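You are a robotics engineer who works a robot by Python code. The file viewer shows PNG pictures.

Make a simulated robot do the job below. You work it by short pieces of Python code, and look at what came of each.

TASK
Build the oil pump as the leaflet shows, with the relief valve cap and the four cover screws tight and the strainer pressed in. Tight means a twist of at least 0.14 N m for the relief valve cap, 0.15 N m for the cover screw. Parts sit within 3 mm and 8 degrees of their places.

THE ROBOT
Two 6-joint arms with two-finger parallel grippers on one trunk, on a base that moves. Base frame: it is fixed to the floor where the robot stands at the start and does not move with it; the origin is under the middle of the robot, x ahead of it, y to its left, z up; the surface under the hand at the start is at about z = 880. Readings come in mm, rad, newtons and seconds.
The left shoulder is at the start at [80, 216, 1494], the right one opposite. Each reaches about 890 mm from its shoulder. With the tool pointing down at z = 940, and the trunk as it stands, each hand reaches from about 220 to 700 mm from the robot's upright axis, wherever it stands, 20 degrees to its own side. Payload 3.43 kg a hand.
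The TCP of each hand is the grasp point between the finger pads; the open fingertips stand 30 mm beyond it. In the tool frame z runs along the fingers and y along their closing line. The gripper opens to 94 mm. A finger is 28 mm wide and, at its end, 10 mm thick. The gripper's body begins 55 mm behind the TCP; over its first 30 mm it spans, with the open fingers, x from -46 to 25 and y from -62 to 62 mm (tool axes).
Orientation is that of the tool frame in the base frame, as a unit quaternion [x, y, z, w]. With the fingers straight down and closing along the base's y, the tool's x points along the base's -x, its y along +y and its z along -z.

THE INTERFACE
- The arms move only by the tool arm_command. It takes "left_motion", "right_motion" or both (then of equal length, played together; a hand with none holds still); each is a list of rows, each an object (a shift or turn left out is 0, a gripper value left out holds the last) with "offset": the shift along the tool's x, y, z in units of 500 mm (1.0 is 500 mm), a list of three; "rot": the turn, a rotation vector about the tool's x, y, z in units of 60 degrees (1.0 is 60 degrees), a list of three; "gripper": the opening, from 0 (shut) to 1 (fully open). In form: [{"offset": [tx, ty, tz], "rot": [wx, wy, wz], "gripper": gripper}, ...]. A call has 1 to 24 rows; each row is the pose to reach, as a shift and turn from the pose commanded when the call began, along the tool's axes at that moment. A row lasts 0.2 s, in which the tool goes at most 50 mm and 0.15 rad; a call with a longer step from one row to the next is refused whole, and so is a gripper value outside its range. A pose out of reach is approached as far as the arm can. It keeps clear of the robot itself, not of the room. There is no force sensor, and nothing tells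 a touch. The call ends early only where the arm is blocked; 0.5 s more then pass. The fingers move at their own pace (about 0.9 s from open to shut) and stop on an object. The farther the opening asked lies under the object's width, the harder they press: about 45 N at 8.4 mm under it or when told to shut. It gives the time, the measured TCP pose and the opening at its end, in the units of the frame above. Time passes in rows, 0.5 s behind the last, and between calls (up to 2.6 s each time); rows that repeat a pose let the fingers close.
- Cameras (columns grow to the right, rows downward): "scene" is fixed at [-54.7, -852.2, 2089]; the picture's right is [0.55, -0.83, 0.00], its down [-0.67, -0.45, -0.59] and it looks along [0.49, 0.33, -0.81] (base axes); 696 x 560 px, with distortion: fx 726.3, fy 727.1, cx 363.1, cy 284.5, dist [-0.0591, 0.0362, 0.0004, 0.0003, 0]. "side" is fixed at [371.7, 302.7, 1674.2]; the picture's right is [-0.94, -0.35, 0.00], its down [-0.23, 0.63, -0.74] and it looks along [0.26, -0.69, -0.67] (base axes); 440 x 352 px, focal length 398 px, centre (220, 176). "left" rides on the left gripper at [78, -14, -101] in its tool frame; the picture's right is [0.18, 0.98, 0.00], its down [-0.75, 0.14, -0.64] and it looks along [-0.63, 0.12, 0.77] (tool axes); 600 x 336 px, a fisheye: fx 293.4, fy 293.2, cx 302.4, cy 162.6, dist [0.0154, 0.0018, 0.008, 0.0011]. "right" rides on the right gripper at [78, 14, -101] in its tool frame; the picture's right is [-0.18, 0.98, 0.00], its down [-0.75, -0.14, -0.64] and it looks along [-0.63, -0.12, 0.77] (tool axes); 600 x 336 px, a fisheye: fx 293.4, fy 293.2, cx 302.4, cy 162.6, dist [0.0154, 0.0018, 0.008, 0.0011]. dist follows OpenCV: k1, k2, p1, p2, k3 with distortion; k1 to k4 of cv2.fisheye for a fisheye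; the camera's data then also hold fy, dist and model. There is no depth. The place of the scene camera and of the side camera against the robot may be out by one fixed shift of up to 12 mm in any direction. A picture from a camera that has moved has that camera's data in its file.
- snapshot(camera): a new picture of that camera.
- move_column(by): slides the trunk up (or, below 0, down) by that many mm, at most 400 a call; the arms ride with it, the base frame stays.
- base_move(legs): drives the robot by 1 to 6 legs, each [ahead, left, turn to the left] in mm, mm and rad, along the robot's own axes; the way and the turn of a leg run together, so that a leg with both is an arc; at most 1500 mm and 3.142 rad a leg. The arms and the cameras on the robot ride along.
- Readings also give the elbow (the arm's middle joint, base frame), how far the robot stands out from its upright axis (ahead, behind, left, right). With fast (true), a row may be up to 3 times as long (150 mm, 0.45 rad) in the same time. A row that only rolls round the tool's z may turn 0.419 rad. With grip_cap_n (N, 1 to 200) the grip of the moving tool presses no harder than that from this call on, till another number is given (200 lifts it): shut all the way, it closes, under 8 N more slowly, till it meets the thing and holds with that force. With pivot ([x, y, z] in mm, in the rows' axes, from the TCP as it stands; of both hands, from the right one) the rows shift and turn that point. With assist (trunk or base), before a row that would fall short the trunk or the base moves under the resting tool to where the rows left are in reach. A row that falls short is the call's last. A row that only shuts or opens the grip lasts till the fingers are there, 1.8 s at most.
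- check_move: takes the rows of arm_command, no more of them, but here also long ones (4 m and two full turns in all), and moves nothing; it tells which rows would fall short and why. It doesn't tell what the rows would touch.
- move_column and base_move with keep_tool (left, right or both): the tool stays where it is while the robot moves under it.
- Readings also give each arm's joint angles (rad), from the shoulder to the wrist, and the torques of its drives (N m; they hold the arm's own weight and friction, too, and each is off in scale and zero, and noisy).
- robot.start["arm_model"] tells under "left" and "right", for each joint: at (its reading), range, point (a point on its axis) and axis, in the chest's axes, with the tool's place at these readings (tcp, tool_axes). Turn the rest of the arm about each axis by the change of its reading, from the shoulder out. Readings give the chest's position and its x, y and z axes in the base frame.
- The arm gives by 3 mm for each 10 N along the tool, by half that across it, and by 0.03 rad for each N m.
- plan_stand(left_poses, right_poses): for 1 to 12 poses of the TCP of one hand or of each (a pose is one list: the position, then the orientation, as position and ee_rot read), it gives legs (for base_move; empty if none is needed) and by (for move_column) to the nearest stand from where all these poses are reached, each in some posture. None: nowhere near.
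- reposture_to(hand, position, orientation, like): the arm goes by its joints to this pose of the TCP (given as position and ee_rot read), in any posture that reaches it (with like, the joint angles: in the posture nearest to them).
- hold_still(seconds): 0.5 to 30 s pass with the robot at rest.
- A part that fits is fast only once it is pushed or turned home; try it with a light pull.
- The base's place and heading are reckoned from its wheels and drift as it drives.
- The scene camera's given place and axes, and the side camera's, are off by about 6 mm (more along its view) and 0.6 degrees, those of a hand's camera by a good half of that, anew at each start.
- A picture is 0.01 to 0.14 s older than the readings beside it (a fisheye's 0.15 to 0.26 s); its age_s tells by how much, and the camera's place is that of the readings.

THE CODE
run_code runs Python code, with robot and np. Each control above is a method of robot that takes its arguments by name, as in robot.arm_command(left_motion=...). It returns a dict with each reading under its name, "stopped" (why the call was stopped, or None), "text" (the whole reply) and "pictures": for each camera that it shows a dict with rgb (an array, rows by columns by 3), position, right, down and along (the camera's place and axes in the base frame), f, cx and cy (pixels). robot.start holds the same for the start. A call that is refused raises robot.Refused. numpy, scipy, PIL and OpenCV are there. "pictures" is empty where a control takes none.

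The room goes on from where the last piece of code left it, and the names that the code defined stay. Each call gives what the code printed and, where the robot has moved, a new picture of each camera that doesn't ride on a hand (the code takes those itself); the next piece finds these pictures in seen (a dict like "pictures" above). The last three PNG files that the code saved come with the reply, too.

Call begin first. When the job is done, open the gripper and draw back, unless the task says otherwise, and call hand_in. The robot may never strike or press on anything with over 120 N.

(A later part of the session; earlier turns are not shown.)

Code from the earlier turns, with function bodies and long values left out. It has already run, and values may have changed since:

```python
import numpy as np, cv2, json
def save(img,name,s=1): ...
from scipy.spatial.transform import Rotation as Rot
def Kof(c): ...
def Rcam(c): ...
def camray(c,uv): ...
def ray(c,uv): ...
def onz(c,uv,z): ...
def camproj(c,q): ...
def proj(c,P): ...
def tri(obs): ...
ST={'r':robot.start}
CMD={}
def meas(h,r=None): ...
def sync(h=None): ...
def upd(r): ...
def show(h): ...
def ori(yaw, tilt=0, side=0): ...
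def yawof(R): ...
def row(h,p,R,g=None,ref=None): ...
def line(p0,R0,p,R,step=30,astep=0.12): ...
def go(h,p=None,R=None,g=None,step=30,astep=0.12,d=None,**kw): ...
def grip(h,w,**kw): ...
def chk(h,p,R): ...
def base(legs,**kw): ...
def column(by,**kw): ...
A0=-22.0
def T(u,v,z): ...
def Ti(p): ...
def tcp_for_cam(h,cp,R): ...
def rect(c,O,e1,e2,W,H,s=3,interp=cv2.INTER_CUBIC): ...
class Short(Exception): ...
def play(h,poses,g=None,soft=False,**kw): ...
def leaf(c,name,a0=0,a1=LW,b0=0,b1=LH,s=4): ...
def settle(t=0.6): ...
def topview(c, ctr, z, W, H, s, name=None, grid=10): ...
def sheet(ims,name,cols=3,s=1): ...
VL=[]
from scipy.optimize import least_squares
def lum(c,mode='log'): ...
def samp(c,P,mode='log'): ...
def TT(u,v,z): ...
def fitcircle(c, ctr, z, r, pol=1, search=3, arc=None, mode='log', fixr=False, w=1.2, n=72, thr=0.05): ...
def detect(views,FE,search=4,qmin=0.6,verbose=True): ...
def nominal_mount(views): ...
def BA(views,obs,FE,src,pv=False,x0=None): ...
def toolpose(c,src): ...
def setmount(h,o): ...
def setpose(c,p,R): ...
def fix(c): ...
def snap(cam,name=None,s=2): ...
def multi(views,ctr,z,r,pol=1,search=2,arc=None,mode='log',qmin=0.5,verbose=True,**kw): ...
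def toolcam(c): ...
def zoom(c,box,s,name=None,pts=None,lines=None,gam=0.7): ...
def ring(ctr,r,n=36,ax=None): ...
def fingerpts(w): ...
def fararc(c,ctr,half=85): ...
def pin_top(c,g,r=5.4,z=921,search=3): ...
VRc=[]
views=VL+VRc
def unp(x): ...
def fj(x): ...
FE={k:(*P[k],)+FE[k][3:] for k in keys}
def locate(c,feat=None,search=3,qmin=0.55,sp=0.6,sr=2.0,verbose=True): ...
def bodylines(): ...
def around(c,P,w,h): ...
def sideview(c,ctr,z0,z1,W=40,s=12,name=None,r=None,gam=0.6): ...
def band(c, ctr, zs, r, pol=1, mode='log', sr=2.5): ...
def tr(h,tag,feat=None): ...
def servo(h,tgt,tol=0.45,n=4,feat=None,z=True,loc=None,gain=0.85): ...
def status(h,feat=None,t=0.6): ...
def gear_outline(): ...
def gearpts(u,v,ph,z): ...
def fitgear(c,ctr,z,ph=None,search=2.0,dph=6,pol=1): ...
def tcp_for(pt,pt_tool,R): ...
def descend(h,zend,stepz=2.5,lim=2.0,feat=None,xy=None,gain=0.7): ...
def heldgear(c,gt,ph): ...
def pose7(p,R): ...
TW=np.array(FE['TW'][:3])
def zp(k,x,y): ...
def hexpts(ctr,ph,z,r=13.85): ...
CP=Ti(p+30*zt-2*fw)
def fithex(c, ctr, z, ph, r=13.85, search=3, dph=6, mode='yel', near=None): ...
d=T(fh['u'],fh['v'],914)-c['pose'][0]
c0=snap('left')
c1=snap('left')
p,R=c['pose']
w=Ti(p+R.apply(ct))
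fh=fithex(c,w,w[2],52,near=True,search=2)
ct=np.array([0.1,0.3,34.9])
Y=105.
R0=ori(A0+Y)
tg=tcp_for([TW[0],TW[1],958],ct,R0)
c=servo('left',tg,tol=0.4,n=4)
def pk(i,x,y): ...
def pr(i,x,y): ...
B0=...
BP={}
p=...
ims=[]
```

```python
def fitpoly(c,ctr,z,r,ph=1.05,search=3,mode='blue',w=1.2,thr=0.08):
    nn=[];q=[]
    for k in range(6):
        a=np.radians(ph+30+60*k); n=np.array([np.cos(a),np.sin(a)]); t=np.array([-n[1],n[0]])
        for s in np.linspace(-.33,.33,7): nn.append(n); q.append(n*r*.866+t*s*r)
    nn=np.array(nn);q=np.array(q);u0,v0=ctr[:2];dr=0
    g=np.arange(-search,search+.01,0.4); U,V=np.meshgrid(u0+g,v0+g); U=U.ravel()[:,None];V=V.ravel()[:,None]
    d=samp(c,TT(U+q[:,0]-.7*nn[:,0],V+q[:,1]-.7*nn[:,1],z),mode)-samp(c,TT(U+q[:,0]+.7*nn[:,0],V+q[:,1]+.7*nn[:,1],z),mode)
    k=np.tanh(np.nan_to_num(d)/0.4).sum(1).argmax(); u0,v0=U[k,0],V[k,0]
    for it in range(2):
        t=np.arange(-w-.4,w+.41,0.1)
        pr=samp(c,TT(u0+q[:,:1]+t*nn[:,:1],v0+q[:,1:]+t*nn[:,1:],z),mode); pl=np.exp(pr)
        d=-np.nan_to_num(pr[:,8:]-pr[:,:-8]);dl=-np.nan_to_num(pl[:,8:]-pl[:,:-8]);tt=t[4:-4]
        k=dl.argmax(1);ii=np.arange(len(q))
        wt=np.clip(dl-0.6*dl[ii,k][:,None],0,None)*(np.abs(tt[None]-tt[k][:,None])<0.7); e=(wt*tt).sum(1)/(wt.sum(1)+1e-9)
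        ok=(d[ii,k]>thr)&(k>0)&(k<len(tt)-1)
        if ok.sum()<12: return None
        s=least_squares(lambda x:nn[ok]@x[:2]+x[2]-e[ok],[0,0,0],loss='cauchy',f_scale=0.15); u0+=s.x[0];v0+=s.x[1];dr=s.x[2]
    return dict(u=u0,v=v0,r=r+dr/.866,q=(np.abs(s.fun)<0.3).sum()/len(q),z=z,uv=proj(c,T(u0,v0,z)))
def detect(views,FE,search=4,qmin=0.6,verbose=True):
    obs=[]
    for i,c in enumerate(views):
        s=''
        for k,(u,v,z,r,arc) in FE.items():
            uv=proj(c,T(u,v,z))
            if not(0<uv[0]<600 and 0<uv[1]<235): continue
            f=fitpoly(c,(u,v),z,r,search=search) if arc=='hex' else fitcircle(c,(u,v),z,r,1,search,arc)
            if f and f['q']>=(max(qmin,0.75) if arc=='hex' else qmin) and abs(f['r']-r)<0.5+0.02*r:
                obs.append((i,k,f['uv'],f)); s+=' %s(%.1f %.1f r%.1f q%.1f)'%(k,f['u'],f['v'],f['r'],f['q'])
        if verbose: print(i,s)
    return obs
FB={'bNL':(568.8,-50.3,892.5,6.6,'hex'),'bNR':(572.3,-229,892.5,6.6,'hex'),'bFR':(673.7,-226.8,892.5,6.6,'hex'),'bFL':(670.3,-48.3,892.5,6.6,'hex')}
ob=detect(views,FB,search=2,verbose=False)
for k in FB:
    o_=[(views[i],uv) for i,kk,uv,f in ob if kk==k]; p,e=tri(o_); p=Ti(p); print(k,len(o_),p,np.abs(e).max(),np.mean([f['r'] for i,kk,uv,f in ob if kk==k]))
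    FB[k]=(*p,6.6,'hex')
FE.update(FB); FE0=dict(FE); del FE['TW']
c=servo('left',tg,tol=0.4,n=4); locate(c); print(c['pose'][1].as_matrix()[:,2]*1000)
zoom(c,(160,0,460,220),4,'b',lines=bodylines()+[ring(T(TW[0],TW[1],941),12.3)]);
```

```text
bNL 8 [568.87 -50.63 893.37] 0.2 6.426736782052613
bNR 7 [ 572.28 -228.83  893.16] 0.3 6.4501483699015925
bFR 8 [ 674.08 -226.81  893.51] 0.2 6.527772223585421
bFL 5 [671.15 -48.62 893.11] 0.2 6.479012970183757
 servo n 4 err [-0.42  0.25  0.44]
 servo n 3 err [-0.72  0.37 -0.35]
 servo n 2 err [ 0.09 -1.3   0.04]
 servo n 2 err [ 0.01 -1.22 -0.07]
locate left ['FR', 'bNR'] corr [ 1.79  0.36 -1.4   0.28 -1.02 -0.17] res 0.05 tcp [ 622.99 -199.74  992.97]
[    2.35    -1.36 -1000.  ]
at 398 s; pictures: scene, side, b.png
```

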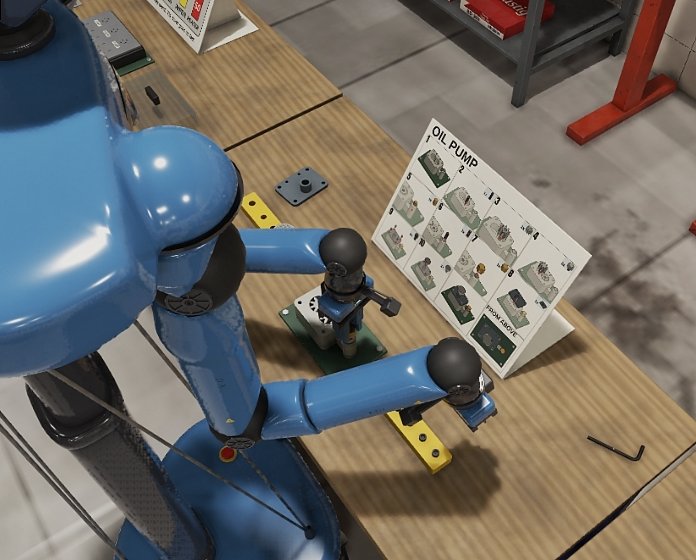

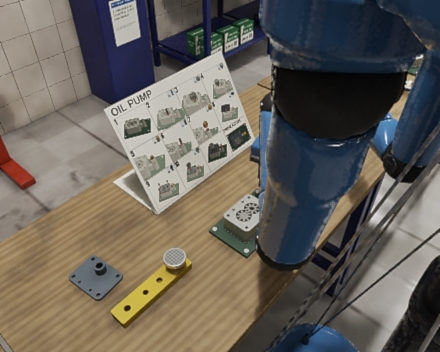

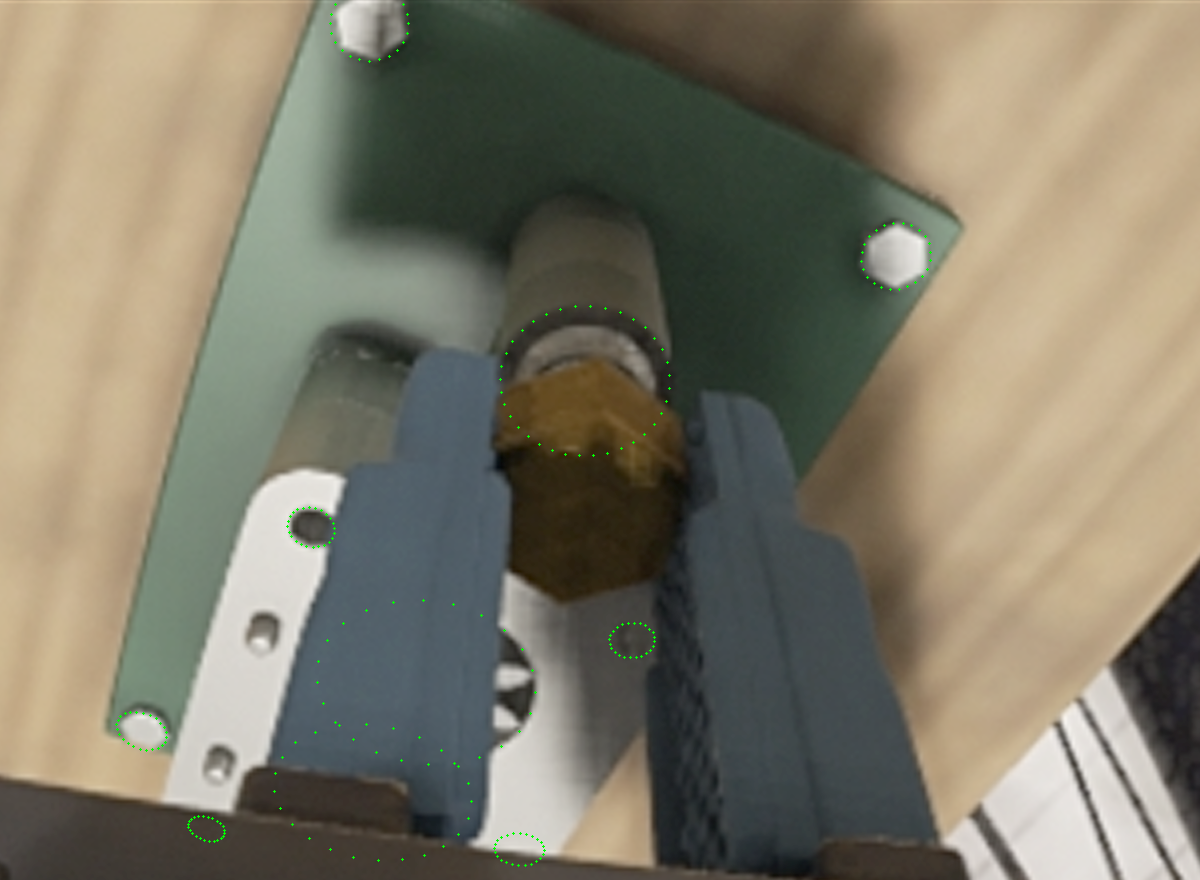

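```python
def detect(views,FE,search=4,qmin=0.6,verbose=True):
    obs=[]
    for i,c in enumerate(views):
        s=''
        for k,(u,v,z,r,arc) in FE.items():
            uv=proj(c,T(u,v,z))
            if not(0<uv[0]<600 and 0<uv[1]<235): continue
            f=fitpoly(c,(u,v),z,r,search=search) if arc=='hex' else fitcircle(c,(u,v),z,r,1,search,arc)
            if f and f['q']>=(0.62 if arc=='hex' else qmin) and abs(f['r']-r)<0.5+0.02*r:
                obs.append((i,k,f['uv'],f)); s+=' %s(%.1f %.1f r%.1f q%.1f)'%(k,f['u'],f['v'],f['r'],f['q'])
        if verbose: print(i,s)
    return obs
for k in FB: FE[k]=FB[k][:3]+(6.48,'hex')
c=servo('left',tg,tol=0.45,n=4)
print(tg)
c,ok=descend('left',976,stepz=2,lim=2.5,xy=tg[:2],gain=0.5)
print('cap bottom',Ti(c['pose'][0]+c['pose'][1].apply(ct)))
zoom(c,(160,0,460,220),4,'b',lines=bodylines()+[ring(T(TW[0],TW[1],941),12.3)]);
```

```text
servo n 4 err [-0.01 -1.01 -0.41]
 servo n 4 err [-0.66  0.4  -0.15]
 servo n 5 err [ 1.02  0.41 -0.39]
 servo n 5 err [-0.42  0.28  0.7 ]
[ 623.   -200.96  992.9 ]
 true [ 623.43 -201.14  992.1 ] n 5 true-cmd [ 1.03  0.56 -0.1 ] rot [-0.12 -3.62 -3.78] w 23.2 tq [-1.26, 11.01, 1.56, 7.11, -0.19, 0.16, 0.0]
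 true [ 622.35 -200.16  989.86] n 5 true-cmd [ 0.17  1.46 -0.33] rot [-0.17 -2.88 -3.48] w 23.2 tq [-0.66, 11.18, 1.98, 7.29, -0.08, 0.12, 0.07]
 true [ 622.52 -200.4   988.18] n 5 true-cmd [ 0.01  1.61 -0.01] rot [ 0.97 -3.45 -4.21] w 23.2 tq [-0.81, 10.54, 1.28, 6.41, -0.2, 0.11, 0.01]
 true [ 623.96 -201.67  986.25] n 3 true-cmd [1.22 0.62 0.05] rot [-1.73 -1.65 -2.68] w 23.2 tq [-0.7, 10.24, 1.84, 6.41, -0.23, 0.08, 0.04]
 true [ 623.26 -201.18  984.15] n 3 true-cmd [ 1.    0.76 -0.05] rot [-1.1  -2.02 -3.01] w 23.2 tq [-0.93, 11.14, 1.73, 6.51, -0.19, 0.13, -0.06]
 true [ 622.59 -200.81  981.79] n 3 true-cmd [ 0.46  1.02 -0.4 ] rot [ 0.71 -1.5  -2.91] w 23.2 tq [-0.82, 11.5, 1.85, 6.44, -0.18, 0.2, 0.03]
 true [ 622.63 -200.45  980.36] n 4 true-cmd [0.29 1.45 0.16] rot [ 2.64  0.86 -4.56] w 23.8 tq [-0.62, 11.6, 1.89, 7.41, -0.39, 0.89, -0.02]
 true [ 622.64 -200.45  980.36] n 4 true-cmd [0.12 1.71 2.16] rot [ 2.64  0.93 -4.54] w 23.8 tq [-0.32, 11.32, 1.9, 5.79, -0.52, 1.35, 0.08]
 true [ 622.6  -200.41  980.31] n 4 true-cmd [-0.1   2.    4.11] rot [ 2.02  0.36 -4.54] w 23.8 tq [-0.87, 9.29, 1.49, 4.34, -0.25, 1.26, 0.01]
HELD UP
cap bottom [ 622.32 -200.51  945.41]
at 412 s; pictures: scene, side, b.png
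```

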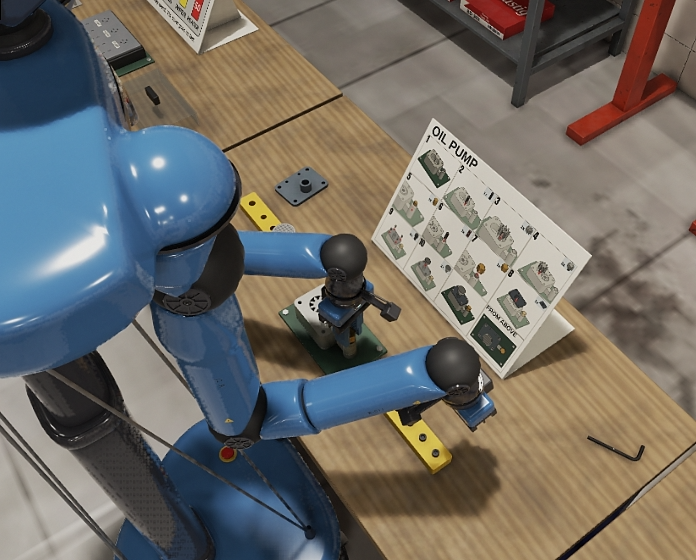

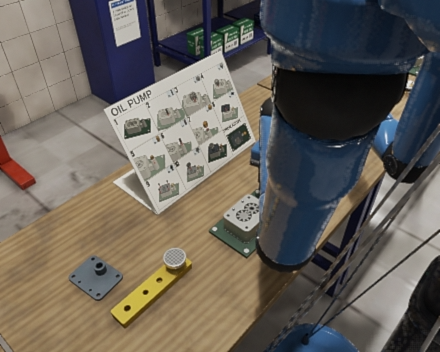

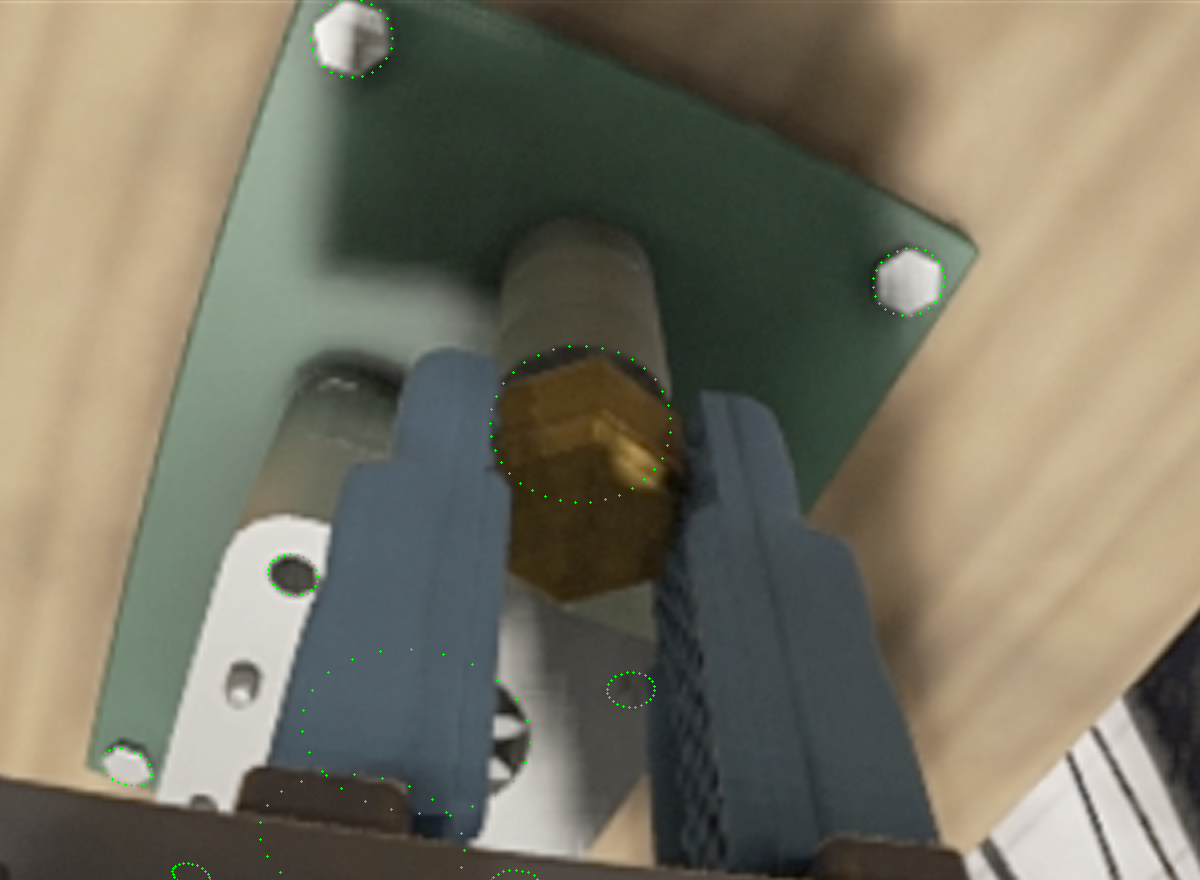

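```python
go('left',d=T(-0.7,1.0,1.6))
def tq7(h,n=1):
    v=[ST['r'][h+'_joint torques'][6]]
    for i in range(n-1): settle(0.5); v.append(ST['r'][h+'_joint torques'][6])
    return np.mean(v)
def turn(h,dyaw,dz=0,piv=(0,0,0),astep=0.14,**kw):
    p0,R0=CMD[h]; ax=p0+R0.apply(piv); n=max(1,int(np.ceil(abs(np.radians(dyaw))/astep))); poses=[]
    for k in range(1,n+1):
        R=Rot.from_euler('z',dyaw*k/n,degrees=True)*R0; poses.append((ax-R.apply(piv)+[0,0,dz*k/n],R))
    return play(h,poses,soft=True,**kw)
def tstat(h,tag='',feat=None):
    settle(0.5); c=locate(snap(h),feat,verbose=False); r=ST['r']; p,R=c['pose']
    print(tag,'yaw %.1f'%(yawof(R)-A0),'true',Ti(p),'n',c['n'],'t-c',Ti(p-CMD[h][0]),'rot',Ti((R*CMD[h][1].inv()).as_rotvec()*1000).round(1),'w',r[h+'_width'],'tq',r[h+'_joint torques'][3:],'q7',r[h+'_joint angles'][6]); return c
c=tstat('left')
for i in range(6):
    turn('left',-15,piv=ct); c=tstat('left')
    if abs(ST['r']['left_joint torques'][6])>0.25 or ST['r']['left_width']>24.5: break
zoom(c,(160,0,460,220),4,'b',lines=bodylines()+[ring(T(TW[0],TW[1],941),12.3)]);
```

```text
yaw 104.7 true [ 622.54 -200.42  980.32] n 4 t-c [0.54 0.99 2.52] rot [ 1.8 -0.5 -4.6] w 23.8 tq [5.11, -0.21, 0.57, -0.04] q7 2.716
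 yaw 90.1 true [ 622.62 -200.38  980.3 ] n 2 t-c [0.58 1.1  2.5 ] rot [ 2.3 -0.8  2.1] w 23.8 tq [5.99, -0.18, 0.44, 0.0] q7 2.459
 yaw 75.2 true [ 622.83 -200.39  980.06] n 3 t-c [0.78 1.18 2.26] rot [ 2.  -1.5  4.2] w 23.8 tq [5.24, -0.17, 0.42, 0.04] q7 2.199
 yaw 60.1 true [ 622.8  -200.48  980.24] n 4 t-c [0.76 1.17 2.44] rot [ 3.1 -2.8  1.6] w 23.8 tq [5.09, 0.22, 0.75, 0.05] q7 1.936
 yaw 45.3 true [ 623.21 -200.39  979.69] n 4 t-c [1.19 1.34 1.89] rot [ 3.2 -1.6  5.2] w 23.8 tq [5.74, 0.25, 0.47, -0.03] q7 1.677
 yaw 30.2 true [ 623.22 -200.51  979.77] n 5 t-c [1.25 1.29 1.97] rot [ 2.1 -1.9  2.8] w 23.8 tq [5.73, -0.17, 0.3, 0.01] q7 1.414
 yaw 14.9 true [ 623.15 -200.7   979.88] n 6 t-c [1.24 1.15 2.08] rot [ 0.4 -2.5 -2. ] w 23.8 tq [6.01, -0.1, 0.32, -0.02] q7 1.147
at 420 s; pictures: scene, side, b.png
```

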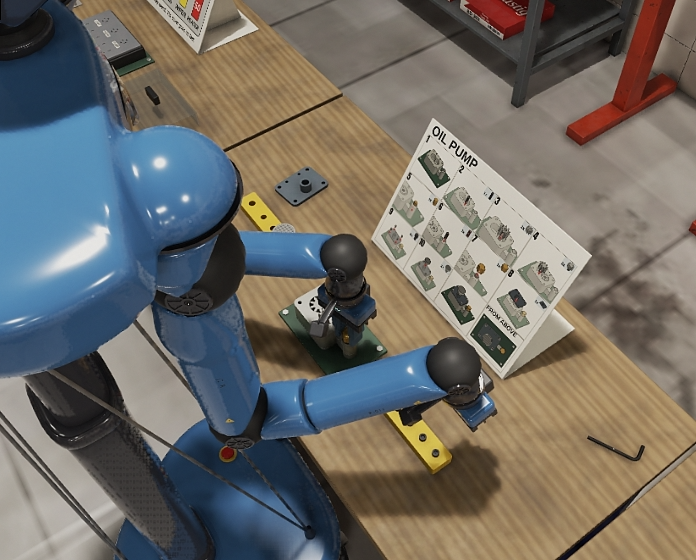

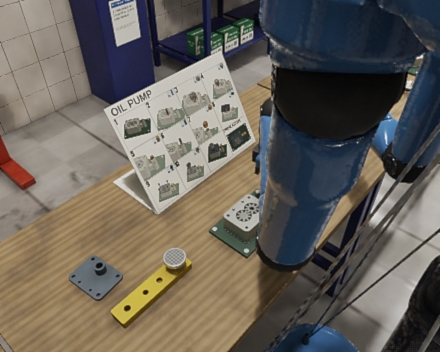

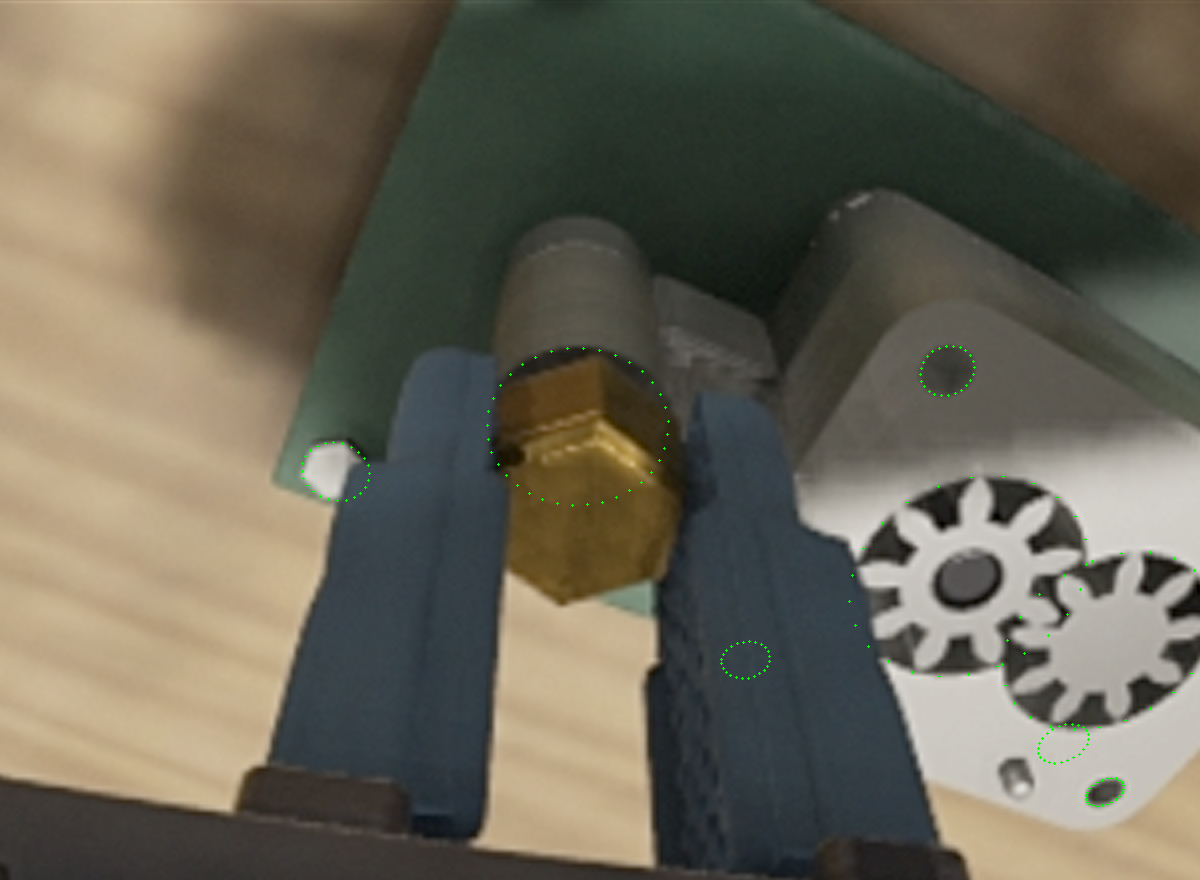

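```python
for i in range(15):
    turn('left',-15,dz=-0.07,piv=ct); c=tstat('left')
    lag=Ti((c['pose'][1]*CMD['left'][1].inv()).as_rotvec()*1000)[2]
    if abs(ST['r']['left_joint torques'][6])>0.18 or ST['r']['left_width']>24.3 or lag>12: break
zoom(c,(160,0,460,220),4,'b',lines=bodylines()+[ring(T(TW[0],TW[1],941),12.3)]);
```

```text
yaw -0.0 true [ 623.14 -200.8   979.83] n 6 t-c [1.3  1.08 2.1 ] rot [-0.1 -2.9 -0.1] w 23.8 tq [5.41, 0.02, -0.11, -0.05] q7 0.888
 yaw -15.0 true [ 623.17 -200.93  979.8 ] n 8 t-c [1.41 0.98 2.14] rot [-0.1 -3.   0.6] w 23.8 tq [5.61, 0.33, 0.42, 0.0] q7 0.628
 yaw -30.1 true [ 623.06 -200.98  979.82] n 6 t-c [1.39 0.92 2.23] rot [-1.5 -3.4 -1. ] w 23.8 tq [5.58, 0.27, 0.41, 0.01] q7 0.365
 yaw -45.0 true [ 623.08 -201.12  979.7 ] n 5 t-c [1.49 0.75 2.18] rot [-0.7 -2.1  0. ] w 23.8 tq [5.73, 0.27, 0.38, 0.11] q7 0.103
 yaw -60.0 true [ 622.94 -201.18  979.71] n 4 t-c [1.41 0.65 2.26] rot [-0.8 -3.3 -0.3] w 23.8 tq [5.56, 0.31, 0.34, 0.04] q7 -0.159
 yaw -75.0 true [ 622.8  -201.2   979.67] n 3 t-c [1.33 0.56 2.29] rot [-1.8 -3.9 -0.6] w 23.8 tq [5.37, 0.35, -0.05, 0.02] q7 -0.421
 yaw -90.0 true [ 622.69 -201.21  979.64] n 4 t-c [1.26 0.48 2.34] rot [-2.1 -3.2 -0.4] w 23.8 tq [4.6, -0.03, -0.07, 0.01] q7 -0.682
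 yaw -105.0 true [ 622.76 -201.25  979.6 ] n 3 t-c [1.34 0.36 2.36] rot [-1.3 -0.8  0.5] w 23.8 tq [4.92, 0.03, -0.02, -0.01] q7 -0.944
 yaw -120.1 true [ 622.62 -201.17  979.42] n 2 t-c [1.2  0.35 2.25] rot [-3.1 -0.4 -2. ] w 23.8 tq [4.8, -0.02, 0.01, -0.08] q7 -1.208
 yaw -135.0 true [ 622.51 -201.12  979.19] n 3 t-c [1.06 0.33 2.09] rot [-2.6  0.6 -0.7] w 23.8 tq [4.62, 0.04, -0.22, -0.02] q7 -1.468
 yaw -150.2 true [ 622.57 -201.05  979.43] n 4 t-c [1.07 0.33 2.4 ] rot [-1.5  3.2 -3.4] w 23.8 tq [5.09, -0.11, -0.17, 0.01] q7 -1.731
 yaw 194.8 true [ 622.47 -200.97  979.25] n 5 t-c [0.91 0.35 2.29] rot [-1.   2.8 -3.9] w 23.8 tq [4.79, 0.01, -0.05, -0.05] q7 -1.995
 yaw 179.7 true [ 622.39 -200.98  979.03] n 6 t-c [0.75 0.31 2.14] rot [ 1.5  3.4 -4.7] w 23.8 tq [5.03, -0.15, 0.36, -0.02] q7 -2.257
 yaw 164.8 true [ 622.58 -201.12  979.38] n 6 t-c [0.87 0.15 2.56] rot [ 1.4 -0.1 -3.2] w 23.8 tq [4.53, -0.15, 0.19, 0.04] q7 -2.52
 yaw 149.9 true [ 622.44 -200.93  979.1 ] n 6 t-c [0.65 0.35 2.35] rot [ 2.5  0.1 -2.5] w 23.8 tq [5.3, 0.38, 0.48, -0.05] q7 -2.779
at 438 s; pictures: scene, side, b.png
```

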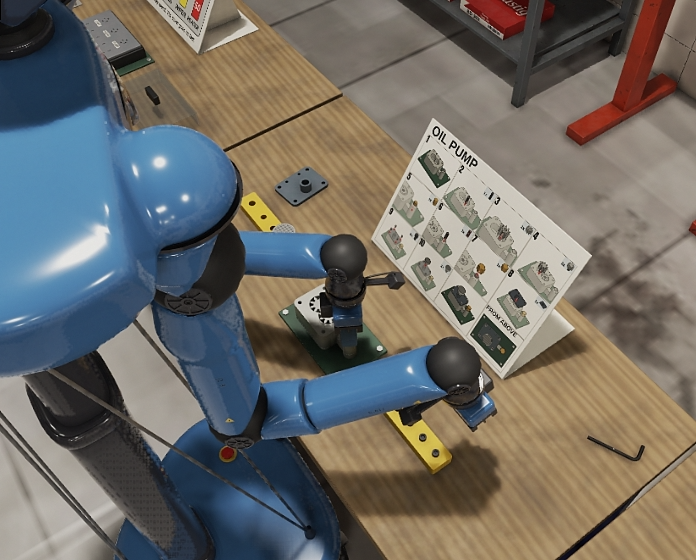

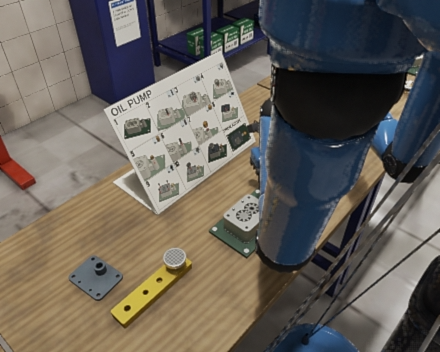

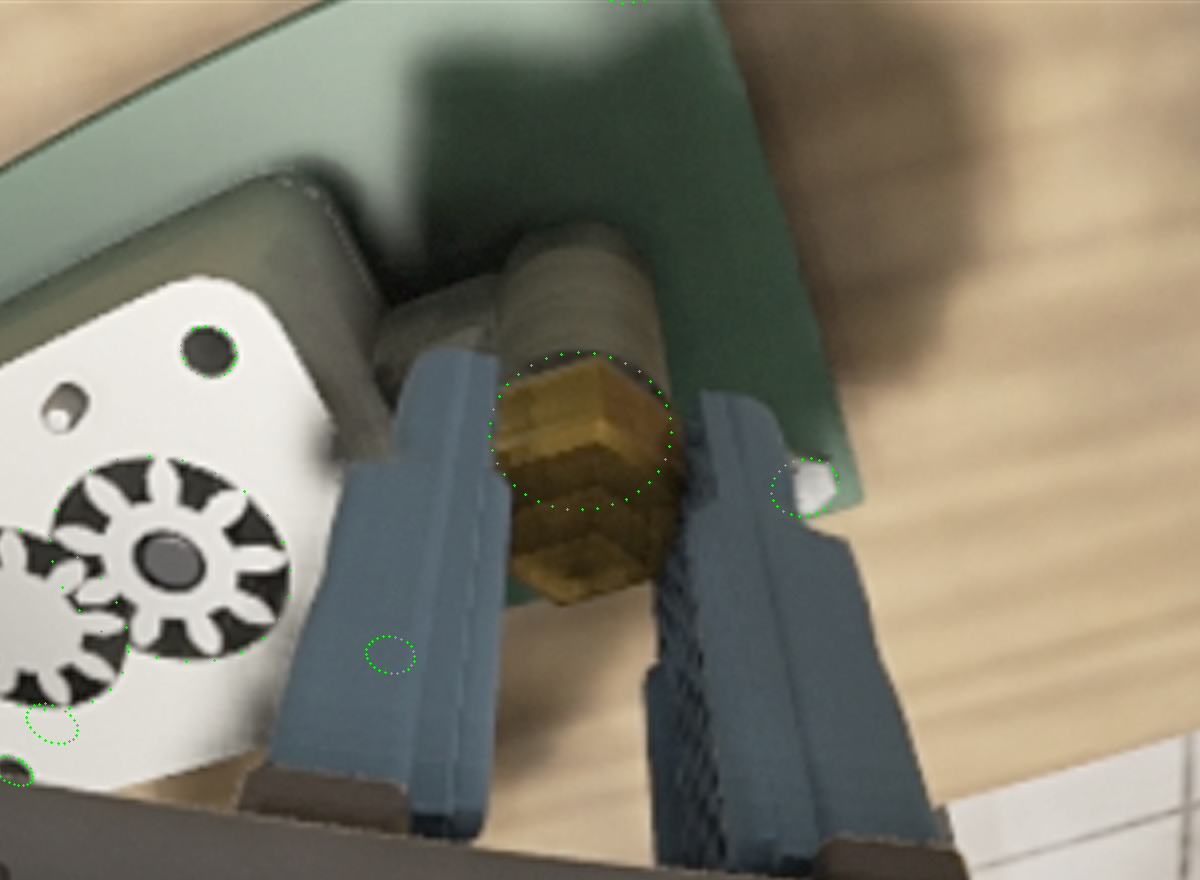

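```python
def capfit(c,zb):
    y=yawof(c['pose'][1])-A0
    a=fithex(c,TW,zb+16.3,y+60,search=1.5,dph=10,near=False); return a,(a['ph']-y+30)%60-30
print(capfit(c,944.2))
go('left',d=[0,0,2.2]); grip('left',40); settle(0.5)
turn('left',300,astep=0.35); c=tstat('left'); print(capfit(c,944.2))
zoom(c,(160,0,460,220),4,'b',lines=bodylines()+[ring(T(TW[0],TW[1],941),12.3)]);
```

```text
({'u': np.float64(622.0285971844561), 'v': np.float64(-200.47548002884628), 'ph': np.float64(210.49669103783117), 'score': np.float64(0.7907630890749343)}, np.float64(0.6388624584316176))
 yaw 90.0 true [ 623.39 -200.88  977.96] n 3 t-c [ 1.59  0.4  -0.99] rot [ 1.7 -1.6  0.5] w 40.4 tq [6.32, -0.3, 0.09, 0.01] q7 2.457
({'u': np.float64(622.6549546577571), 'v': np.float64(-200.2738274580569), 'ph': np.float64(150.0821398569117), 'score': np.float64(0.8826123988430908)}, np.float64(0.05382690395609302))
at 444 s; pictures: scene, side, b.png
```

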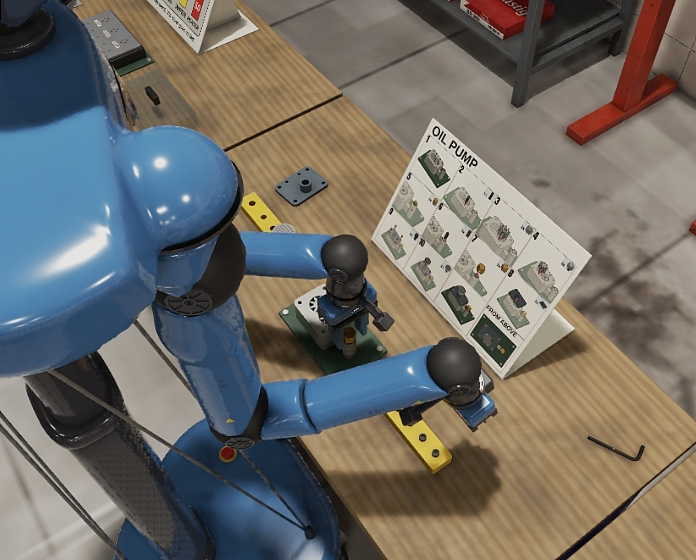

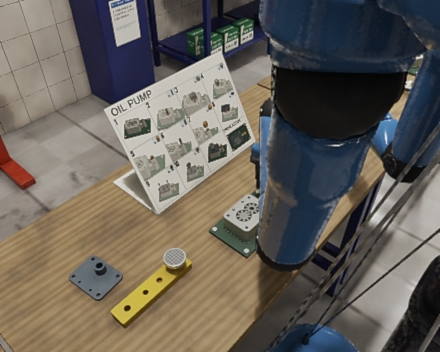

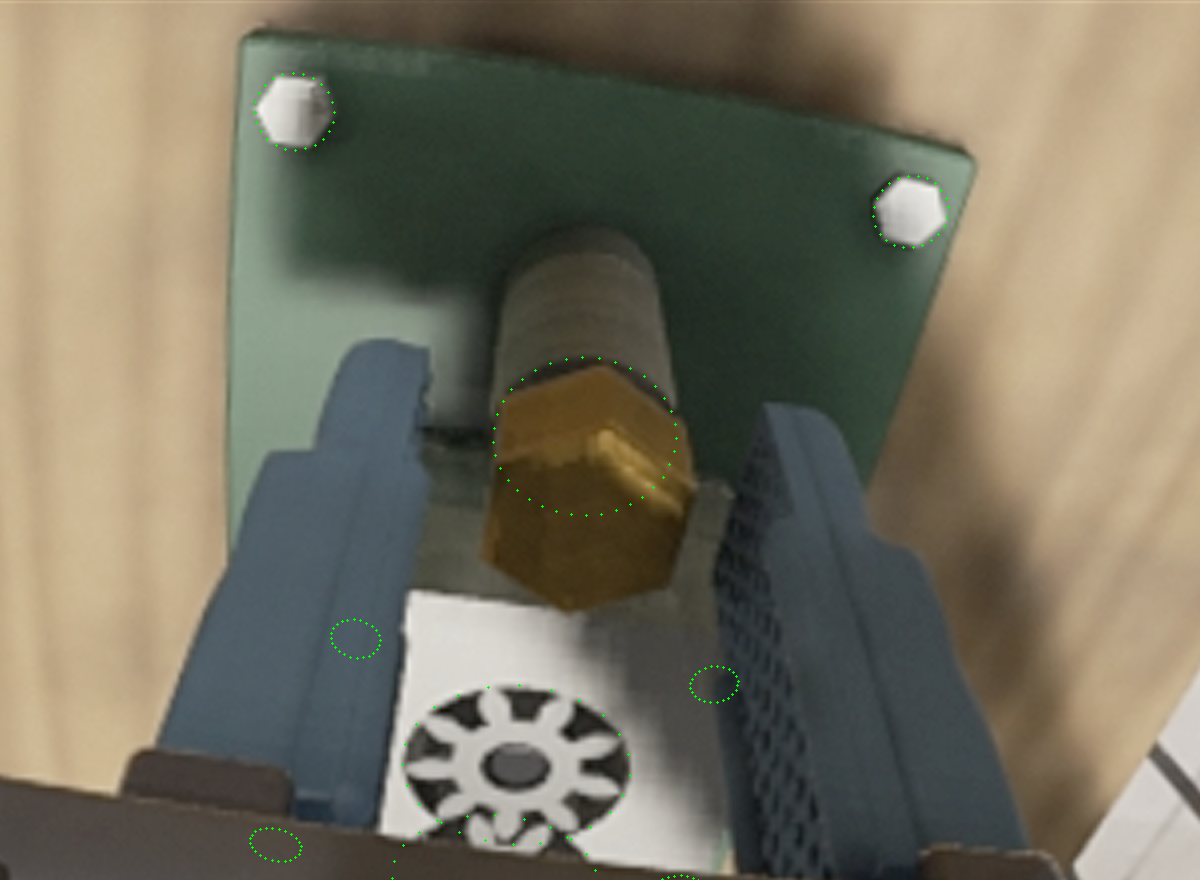

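```python
go('left',d=T(-0.3,0,0.5))
print(grip('left',0,grip_cap_n=25)); settle(0.5); go('left',d=[0,0,-1]); c=tstat('left'); w0=ST['r']['left_width']
def stroke(h,ymin,step=12,pitch=1.5,w0=None,piv=(0,0,0),tq=0.17,lagmax=12,dw=0.4,feat=None):
    global YAW
    while YAW-step>=ymin-1e-6:
        turn(h,-step,dz=-pitch*step/360,piv=piv); YAW-=step; c=tstat(h,'%d'%YAW,feat)
        lag=Ti((c['pose'][1]*CMD[h][1].inv()).as_rotvec()*1000)[2]
        if abs(ST['r'][h+'_joint torques'][6])>tq or ST['r'][h+'_width']>w0+dw or lag>lagmax: print('RISE'); return c,True
    return c,False
YAW=90
c,hit=stroke('left',-210,w0=w0,piv=ct)
zoom(c,(160,0,460,220),4,'b',lines=bodylines()+[ring(T(TW[0],TW[1],941),12.3)]);
```

```text
23.9
 yaw 90.0 true [ 622.65 -201.41  978.03] n 3 t-c [ 1.16 -0.14 -0.42] rot [ 2.  -0.6  0.5] w 23.6 tq [5.41, -0.07, -0.09, 0.0] q7 2.459
78 yaw 78.1 true [ 622.61 -201.37  977.96] n 2 t-c [ 1.1  -0.03 -0.44] rot [ 1.4 -0.2  1.1] w 23.6 tq [5.59, -0.08, -0.42, -0.02] q7 2.251
66 yaw 66.0 true [ 622.25 -201.4   977.86] n 2 t-c [ 0.74  0.   -0.49] rot [ 2.9 -3.1  0.5] w 23.6 tq [6.02, -0.08, -0.47, 0.05] q7 2.04
54 yaw 54.0 true [ 622.35 -201.42  977.79] n 4 t-c [ 0.86  0.05 -0.51] rot [ 4.1 -1.8 -0.2] w 23.6 tq [6.09, 0.35, 0.14, 0.05] q7 1.833
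42 yaw 41.9 true [ 622.44 -201.07  977.67] n 5 t-c [ 0.97  0.47 -0.58] rot [ 1.7 -0.9 -1. ] w 23.6 tq [5.68, 0.0, -0.45, 0.04] q7 1.621
30 yaw 30.1 true [ 622.32 -201.01  977.55] n 5 t-c [ 0.89  0.58 -0.65] rot [ 1.8 -2.2  1.9] w 23.6 tq [6.71, 0.02, -0.45, 0.01] q7 1.415
18 yaw 18.1 true [ 622.2  -200.86  977.45] n 6 t-c [ 0.82  0.77 -0.7 ] rot [ 2.1 -3.5  2.3] w 23.6 tq [7.4, -0.18, 0.23, -0.03] q7 1.206
6 yaw 6.1 true [ 622.28 -200.78  977.28] n 6 t-c [ 0.95  0.89 -0.82] rot [ 2.9 -1.9  1.3] w 23.6 tq [7.48, -0.24, 0.16, -0.05] q7 0.995
-6 yaw -6.0 true [ 622.19 -200.77  977.52] n 6 t-c [ 0.92  0.91 -0.53] rot [ 1.  -0.8  0.2] w 23.6 tq [6.03, -0.21, 0.2, 0.08] q7 0.785
-18 yaw -17.9 true [ 622.1  -200.59  977.65] n 7 t-c [ 0.9   1.11 -0.35] rot [-0.8 -2.7  1.1] w 23.6 tq [6.49, -0.21, 0.22, 0.0] q7 0.576
-30 yaw -30.0 true [ 622.16 -200.47  977.62] n 7 t-c [ 1.03  1.22 -0.33] rot [-0.9 -2.8  0.2] w 23.6 tq [6.58, 0.34, 0.27, -0.02] q7 0.368
-42 yaw -41.9 true [ 622.24 -200.37  977.62] n 6 t-c [ 1.17  1.29 -0.28] rot [-0.7 -2.8  1.9] w 23.6 tq [7.52, 0.32, 0.41, -0.05] q7 0.159
-54 yaw -54.2 true [ 622.33 -200.28  977.64] n 5 t-c [ 1.32  1.36 -0.21] rot [-1.  -2.2 -3.3] w 23.6 tq [6.86, 0.3, 0.31, 0.04] q7 -0.056
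-66 yaw -66.0 true [ 622.44 -200.18  977.54] n 4 t-c [ 1.48  1.41 -0.26] rot [-1.7 -3.5  0.8] w 23.6 tq [7.29, 0.41, 0.32, 0.01] q7 -0.262
-78 yaw -78.1 true [ 622.6  -200.19  977.39] n 3 t-c [ 1.67  1.34 -0.36] rot [-0.7 -3.6 -2.3] w 23.6 tq [6.74, 1.08, 0.02, 0.03] q7 -0.473
-90 yaw -90.0 true [ 622.68 -200.15  977.51] n 3 t-c [ 1.79  1.33 -0.18] rot [-1.  -3.5 -0.3] w 23.6 tq [6.89, 0.79, 0.07, 0.02] q7 -0.682
-102 yaw -102.1 true [ 622.97 -200.24  977.14] n 3 t-c [ 2.09  1.17 -0.51] rot [-0.8 -2.2 -2.2] w 23.6 tq [6.1, 0.96, 0.19, -0.13] q7 -0.894
-114 yaw -114.1 true [ 623.01 -200.16  977.57] n 2 t-c [ 2.13  1.18 -0.03] rot [-0.5 -2.6 -1.4] w 23.6 tq [7.15, 1.1, -0.41, -0.03] q7 -1.101
locate: too few ['bFR']
-126 yaw -125.6 true [ 622.77 -200.7   977.64] n 1 t-c [1.88 0.59 0.09] rot [-1.5 -3.6  6.7] w 23.6 tq [6.84, 1.1, -0.36, -0.03] q7 -1.306
-138 yaw -138.0 true [ 623.22 -200.4   977.06] n 3 t-c [ 2.3   0.82 -0.44] rot [-1.8 -2.7 -0.4] w 23.6 tq [7.23, 1.07, -0.44, -0.03] q7 -1.518
-150 yaw -150.2 true [ 623.32 -200.49  977.28] n 4 t-c [ 2.36  0.68 -0.17] rot [-2.3 -2.2 -3.5] w 23.6 tq [6.85, 1.02, -0.35, -0.1] q7 -1.731
-162 yaw 198.1 true [ 623.48 -200.62  977.19] n 5 t-c [ 2.47  0.5  -0.21] rot [-3.  -0.2  1.3] w 23.6 tq [7.31, 0.41, -0.14, -0.04] q7 -1.937
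-174 yaw 185.8 true [ 623.43 -200.75  977.03] n 6 t-c [ 2.37  0.34 -0.32] rot [-3.2 -0.6 -3. ] w 23.6 tq [7.31, 0.01, -0.4, -0.05] q7 -2.152
-186 yaw 174.1 true [ 623.32 -201.02  976.9 ] n 7 t-c [ 2.19  0.04 -0.4 ] rot [-0.9 -5.1  1.1] w 23.6 tq [6.95, 0.21, -0.76, -0.07] q7 -2.356
-198 yaw 162.1 true [ 623.43 -201.29  977.09] n 6 t-c [ 2.24 -0.23 -0.16] rot [-1.3 -4.8  0.9] w 23.6 tq [6.96, 0.52, -0.76, 0.03] q7 -2.567
-210 yaw 149.9 true [ 623.28 -201.39  976.97] n 5 t-c [ 2.02 -0.33 -0.22] rot [-1.6 -3.7 -1.2] w 23.6 tq [7.11, 0.35, -0.3, -0.01] q7 -2.779
at 478 s; pictures: scene, side, b.png
```

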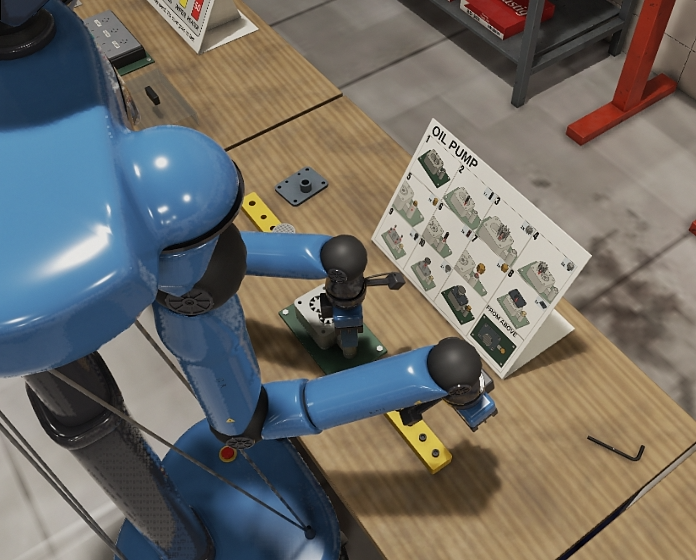

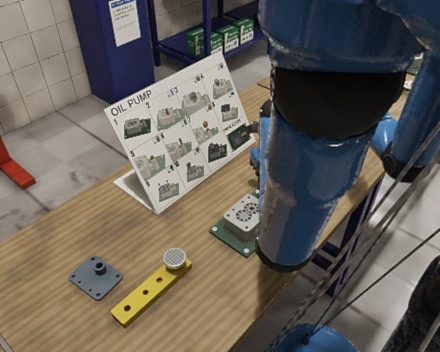

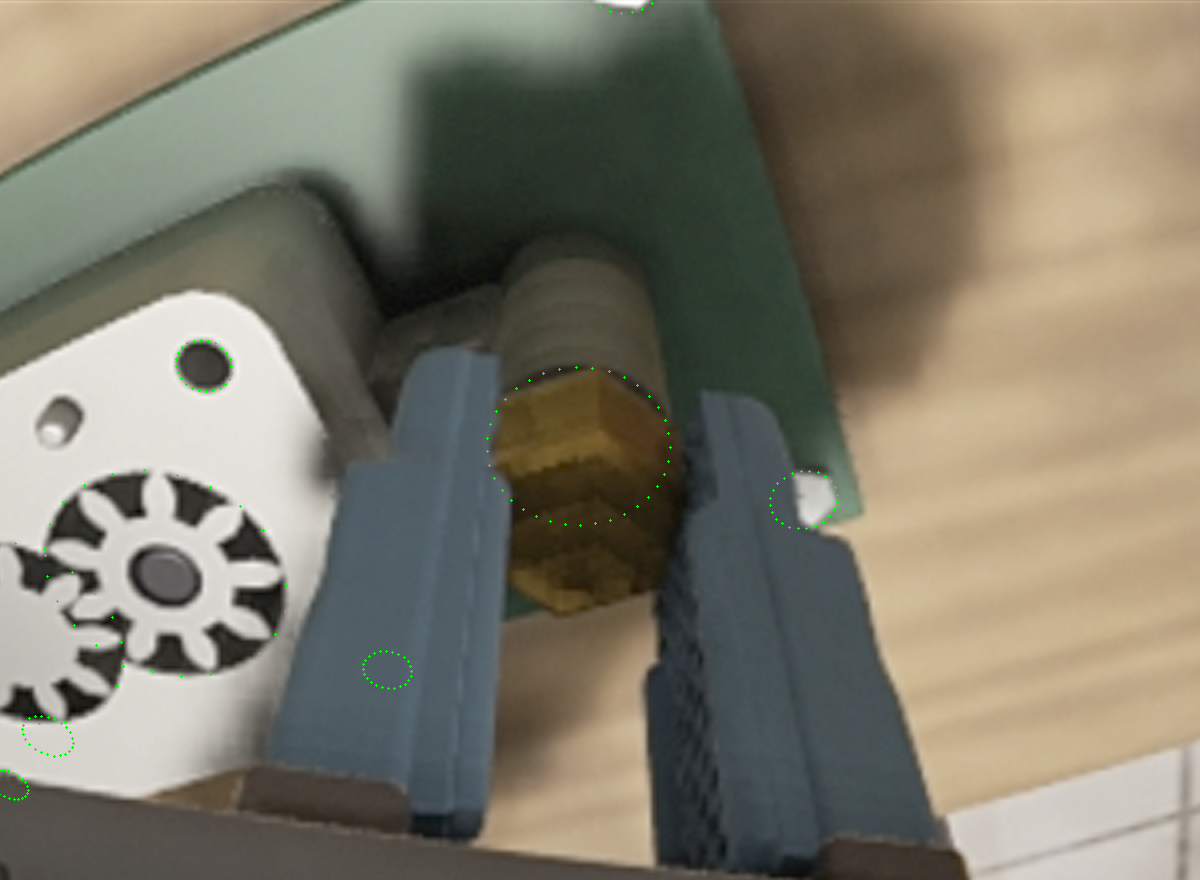

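```python
grip('left',40); settle(0.5)
turn('left',300,astep=0.35); c=tstat('left'); print(capfit(c,943.1))
c=servo('left',[TW[0]+0.2,TW[1]+0.3,977],tol=0.5,n=2)
print(grip('left',0,grip_cap_n=25)); settle(0.5); go('left',d=[0,0,-1]); c=tstat('left'); w0=ST['r']['left_width']
YAW=90
c,hit=stroke('left',-210,step=10,w0=w0,piv=(0,0,0))
zoom(c,(160,0,460,220),4,'b',lines=bodylines()+[ring(T(TW[0],TW[1],941),12.3)]);
```

```text
yaw 90.1 true [ 621.92 -199.67  977.45] n 3 t-c [0.65 1.39 0.25] rot [ 0.3 -2.5  1.6] w 40.5 tq [6.29, -0.23, 0.07, -0.09] q7 2.459
({'u': np.float64(622.7655494227208), 'v': np.float64(-200.5460559214535), 'ph': np.float64(150.35235103662916), 'score': np.float64(0.8715072076594601)}, np.float64(0.2599495424187097))
 servo n 3 err [ 0.87 -1.03 -0.8 ]
 servo n 3 err [-0.06 -0.44 -0.59]
23.6
 yaw 90.0 true [ 622.6  -200.51  976.71] n 3 t-c [0.6  1.43 1.19] rot [ 1.  -1.8  0.4] w 23.7 tq [6.3, -0.26, 0.25, -0.02] q7 2.457
80 yaw 80.3 true [ 622.57 -200.65  976.56] n 2 t-c [0.57 1.29 1.08] rot [ 2.4 -3.4  4.8] w 23.7 tq [6.83, -0.16, 0.1, 0.03] q7 2.288
70 yaw 70.0 true [ 622.58 -200.55  976.76] n 2 t-c [0.58 1.39 1.32] rot [-0.5 -4.6 -0.1] w 23.7 tq [6.03, 0.07, -0.41, 0.01] q7 2.11
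60 yaw 59.9 true [ 622.67 -200.55  976.67] n 3 t-c [0.67 1.39 1.27] rot [ 0.7 -3.5 -1.9] w 23.7 tq [5.99, 0.47, 0.25, 0.01] q7 1.932
50 yaw 50.0 true [ 622.91 -200.63  976.32] n 5 t-c [0.91 1.31 0.96] rot [ 2.4 -2.8 -0.5] w 23.7 tq [6.56, 0.3, 0.19, 0.03] q7 1.761
40 yaw 40.2 true [ 622.96 -200.54  976.16] n 5 t-c [0.97 1.41 0.84] rot [ 1.8 -3.4  4.2] w 23.7 tq [6.3, 0.42, 0.22, -0.08] q7 1.59
30 yaw 29.9 true [ 623.09 -200.56  976.23] n 4 t-c [1.09 1.38 0.96] rot [ 1.3 -1.5 -1.2] w 23.7 tq [7.09, 0.16, 0.37, 0.0] q7 1.41
20 yaw 19.8 true [ 623.01 -200.6   976.19] n 6 t-c [1.01 1.35 0.96] rot [-0.1 -1.8 -3.9] w 23.7 tq [7.13, -0.4, 0.62, -0.03] q7 1.232
10 yaw 9.9 true [ 623.05 -200.7   976.23] n 6 t-c [1.06 1.24 1.04] rot [-0.4 -0.7 -2.5] w 23.7 tq [6.92, -0.22, 0.16, 0.05] q7 1.059
0 yaw -0.0 true [ 623.04 -200.79  976.21] n 6 t-c [1.04 1.15 1.06] rot [ 0.2 -1.8 -0.7] w 23.7 tq [7.01, 0.35, 0.34, -0.08] q7 0.888
-10 yaw -10.3 true [ 623.08 -200.84  976.12] n 6 t-c [1.08 1.1  1.01] rot [ 0.3 -1.  -4.4] w 23.7 tq [6.15, 0.35, 0.3, -0.03] q7 0.71
-20 yaw -20.1 true [ 622.94 -200.87  976.33] n 7 t-c [0.95 1.07 1.27] rot [-1.1 -1.5 -1.7] w 23.7 tq [6.69, 0.2, 0.71, -0.04] q7 0.538
-30 yaw -30.0 true [ 622.99 -200.85  976.29] n 6 t-c [1.   1.1  1.27] rot [-1.9 -0.3  0.6] w 23.7 tq [6.0, -0.29, 0.61, -0.06] q7 0.365
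-40 yaw -40.2 true [ 622.95 -200.93  976.2 ] n 6 t-c [0.95 1.01 1.22] rot [-0.9 -1.  -3.5] w 23.7 tq [6.34, 0.5, 0.32, -0.06] q7 0.187
-50 yaw -49.9 true [ 622.94 -200.98  976.24] n 5 t-c [0.94 0.96 1.3 ] rot [-0.1 -0.4  2.5] w 23.7 tq [6.57, 0.14, 0.7, -0.03] q7 0.019
-60 yaw -60.2 true [ 622.89 -200.98  976.16] n 4 t-c [0.9  0.96 1.26] rot [-0.4 -1.  -3.5] w 23.7 tq [7.3, -0.21, 0.1, 0.03] q7 -0.162
-70 yaw -70.1 true [ 622.86 -201.01  976.25] n 4 t-c [0.86 0.93 1.39] rot [ 0.6 -1.2 -1.2] w 23.7 tq [7.15, 0.33, 0.45, -0.05] q7 -0.333
-80 yaw -80.2 true [ 622.84 -201.07  976.14] n 3 t-c [0.84 0.87 1.32] rot [ 0.8 -0.7 -3.8] w 23.7 tq [7.51, 0.11, 0.74, 0.07] q7 -0.511
-90 yaw -90.0 true [ 622.86 -201.07  976.1 ] n 4 t-c [0.86 0.87 1.33] rot [ 0.2 -0.2  0.5] w 23.7 tq [7.49, 0.35, -0.04, 0.01] q7 -0.681
-100 yaw -100.2 true [ 622.83 -200.99  976.1 ] n 3 t-c [0.83 0.95 1.37] rot [-0.3  0.1 -3.3] w 23.7 tq [7.19, -0.13, -0.26, 0.07] q7 -0.86
-110 yaw -110.1 true [ 622.7  -200.92  976.26] n 2 t-c [0.7  1.02 1.57] rot [-0.5 -0.7 -2.3] w 23.7 tq [7.17, -0.1, -0.29, 0.02] q7 -1.033
-120 yaw -119.9 true [ 622.72 -201.03  975.99] n 2 t-c [0.72 0.92 1.34] rot [-0.3 -0.4  2. ] w 23.7 tq [6.87, -0.11, -0.42, -0.03] q7 -1.203
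-130 yaw -130.2 true [ 622.69 -201.03  975.85] n 3 t-c [0.7  0.92 1.24] rot [ 1.1  1.7 -2.7] w 23.7 tq [7.32, -0.2, 0.34, 0.0] q7 -1.382
-140 yaw -140.2 true [ 622.59 -201.05  975.71] n 3 t-c [0.59 0.89 1.14] rot [ 1.8  0.3 -3.5] w 23.7 tq [7.29, 0.25, 0.34, 0.04] q7 -1.557
-150 yaw -150.3 true [ 622.68 -201.1   975.94] n 4 t-c [0.68 0.85 1.41] rot [ 3.5  1.5 -4.9] w 23.7 tq [6.91, 0.33, 0.45, -0.01] q7 -1.731
-160 yaw 200.0 true [ 622.72 -201.09  975.82] n 5 t-c [0.73 0.86 1.34] rot [3.6 2.  0.2] w 23.7 tq [7.93, 0.83, 0.59, 0.05] q7 -1.901
-170 yaw 189.9 true [ 622.69 -201.03  975.79] n 6 t-c [0.69 0.91 1.35] rot [ 3.3  2.1 -1.6] w 23.7 tq [8.2, 0.91, 0.58, -0.08] q7 -2.077
-180 yaw 179.8 true [ 622.61 -201.07  975.57] n 6 t-c [0.61 0.87 1.17] rot [ 5.   1.7 -3.4] w 23.7 tq [7.16, 0.27, 0.36, 0.01] q7 -2.255
-190 yaw 170.2 true [ 622.76 -201.18  975.93] n 6 t-c [0.77 0.76 1.57] rot [ 3.4 -3.   3.2] w 23.7 tq [7.96, 0.22, 0.34, 0.0] q7 -2.424
-200 yaw 159.8 true [ 622.59 -201.14  975.73] n 6 t-c [0.59 0.81 1.42] rot [ 3.3 -3.7 -2.7] w 23.7 tq [6.29, 0.5, 0.21, -0.06] q7 -2.604
-210 yaw 150.0 true [ 622.69 -201.17  975.74] n 5 t-c [0.69 0.77 1.47] rot [ 3.7 -2.8 -0.4] w 23.7 tq [7.28, 0.22, 0.43, 0.02] q7 -2.777
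at 526 s; pictures: scene, side, b.png
```

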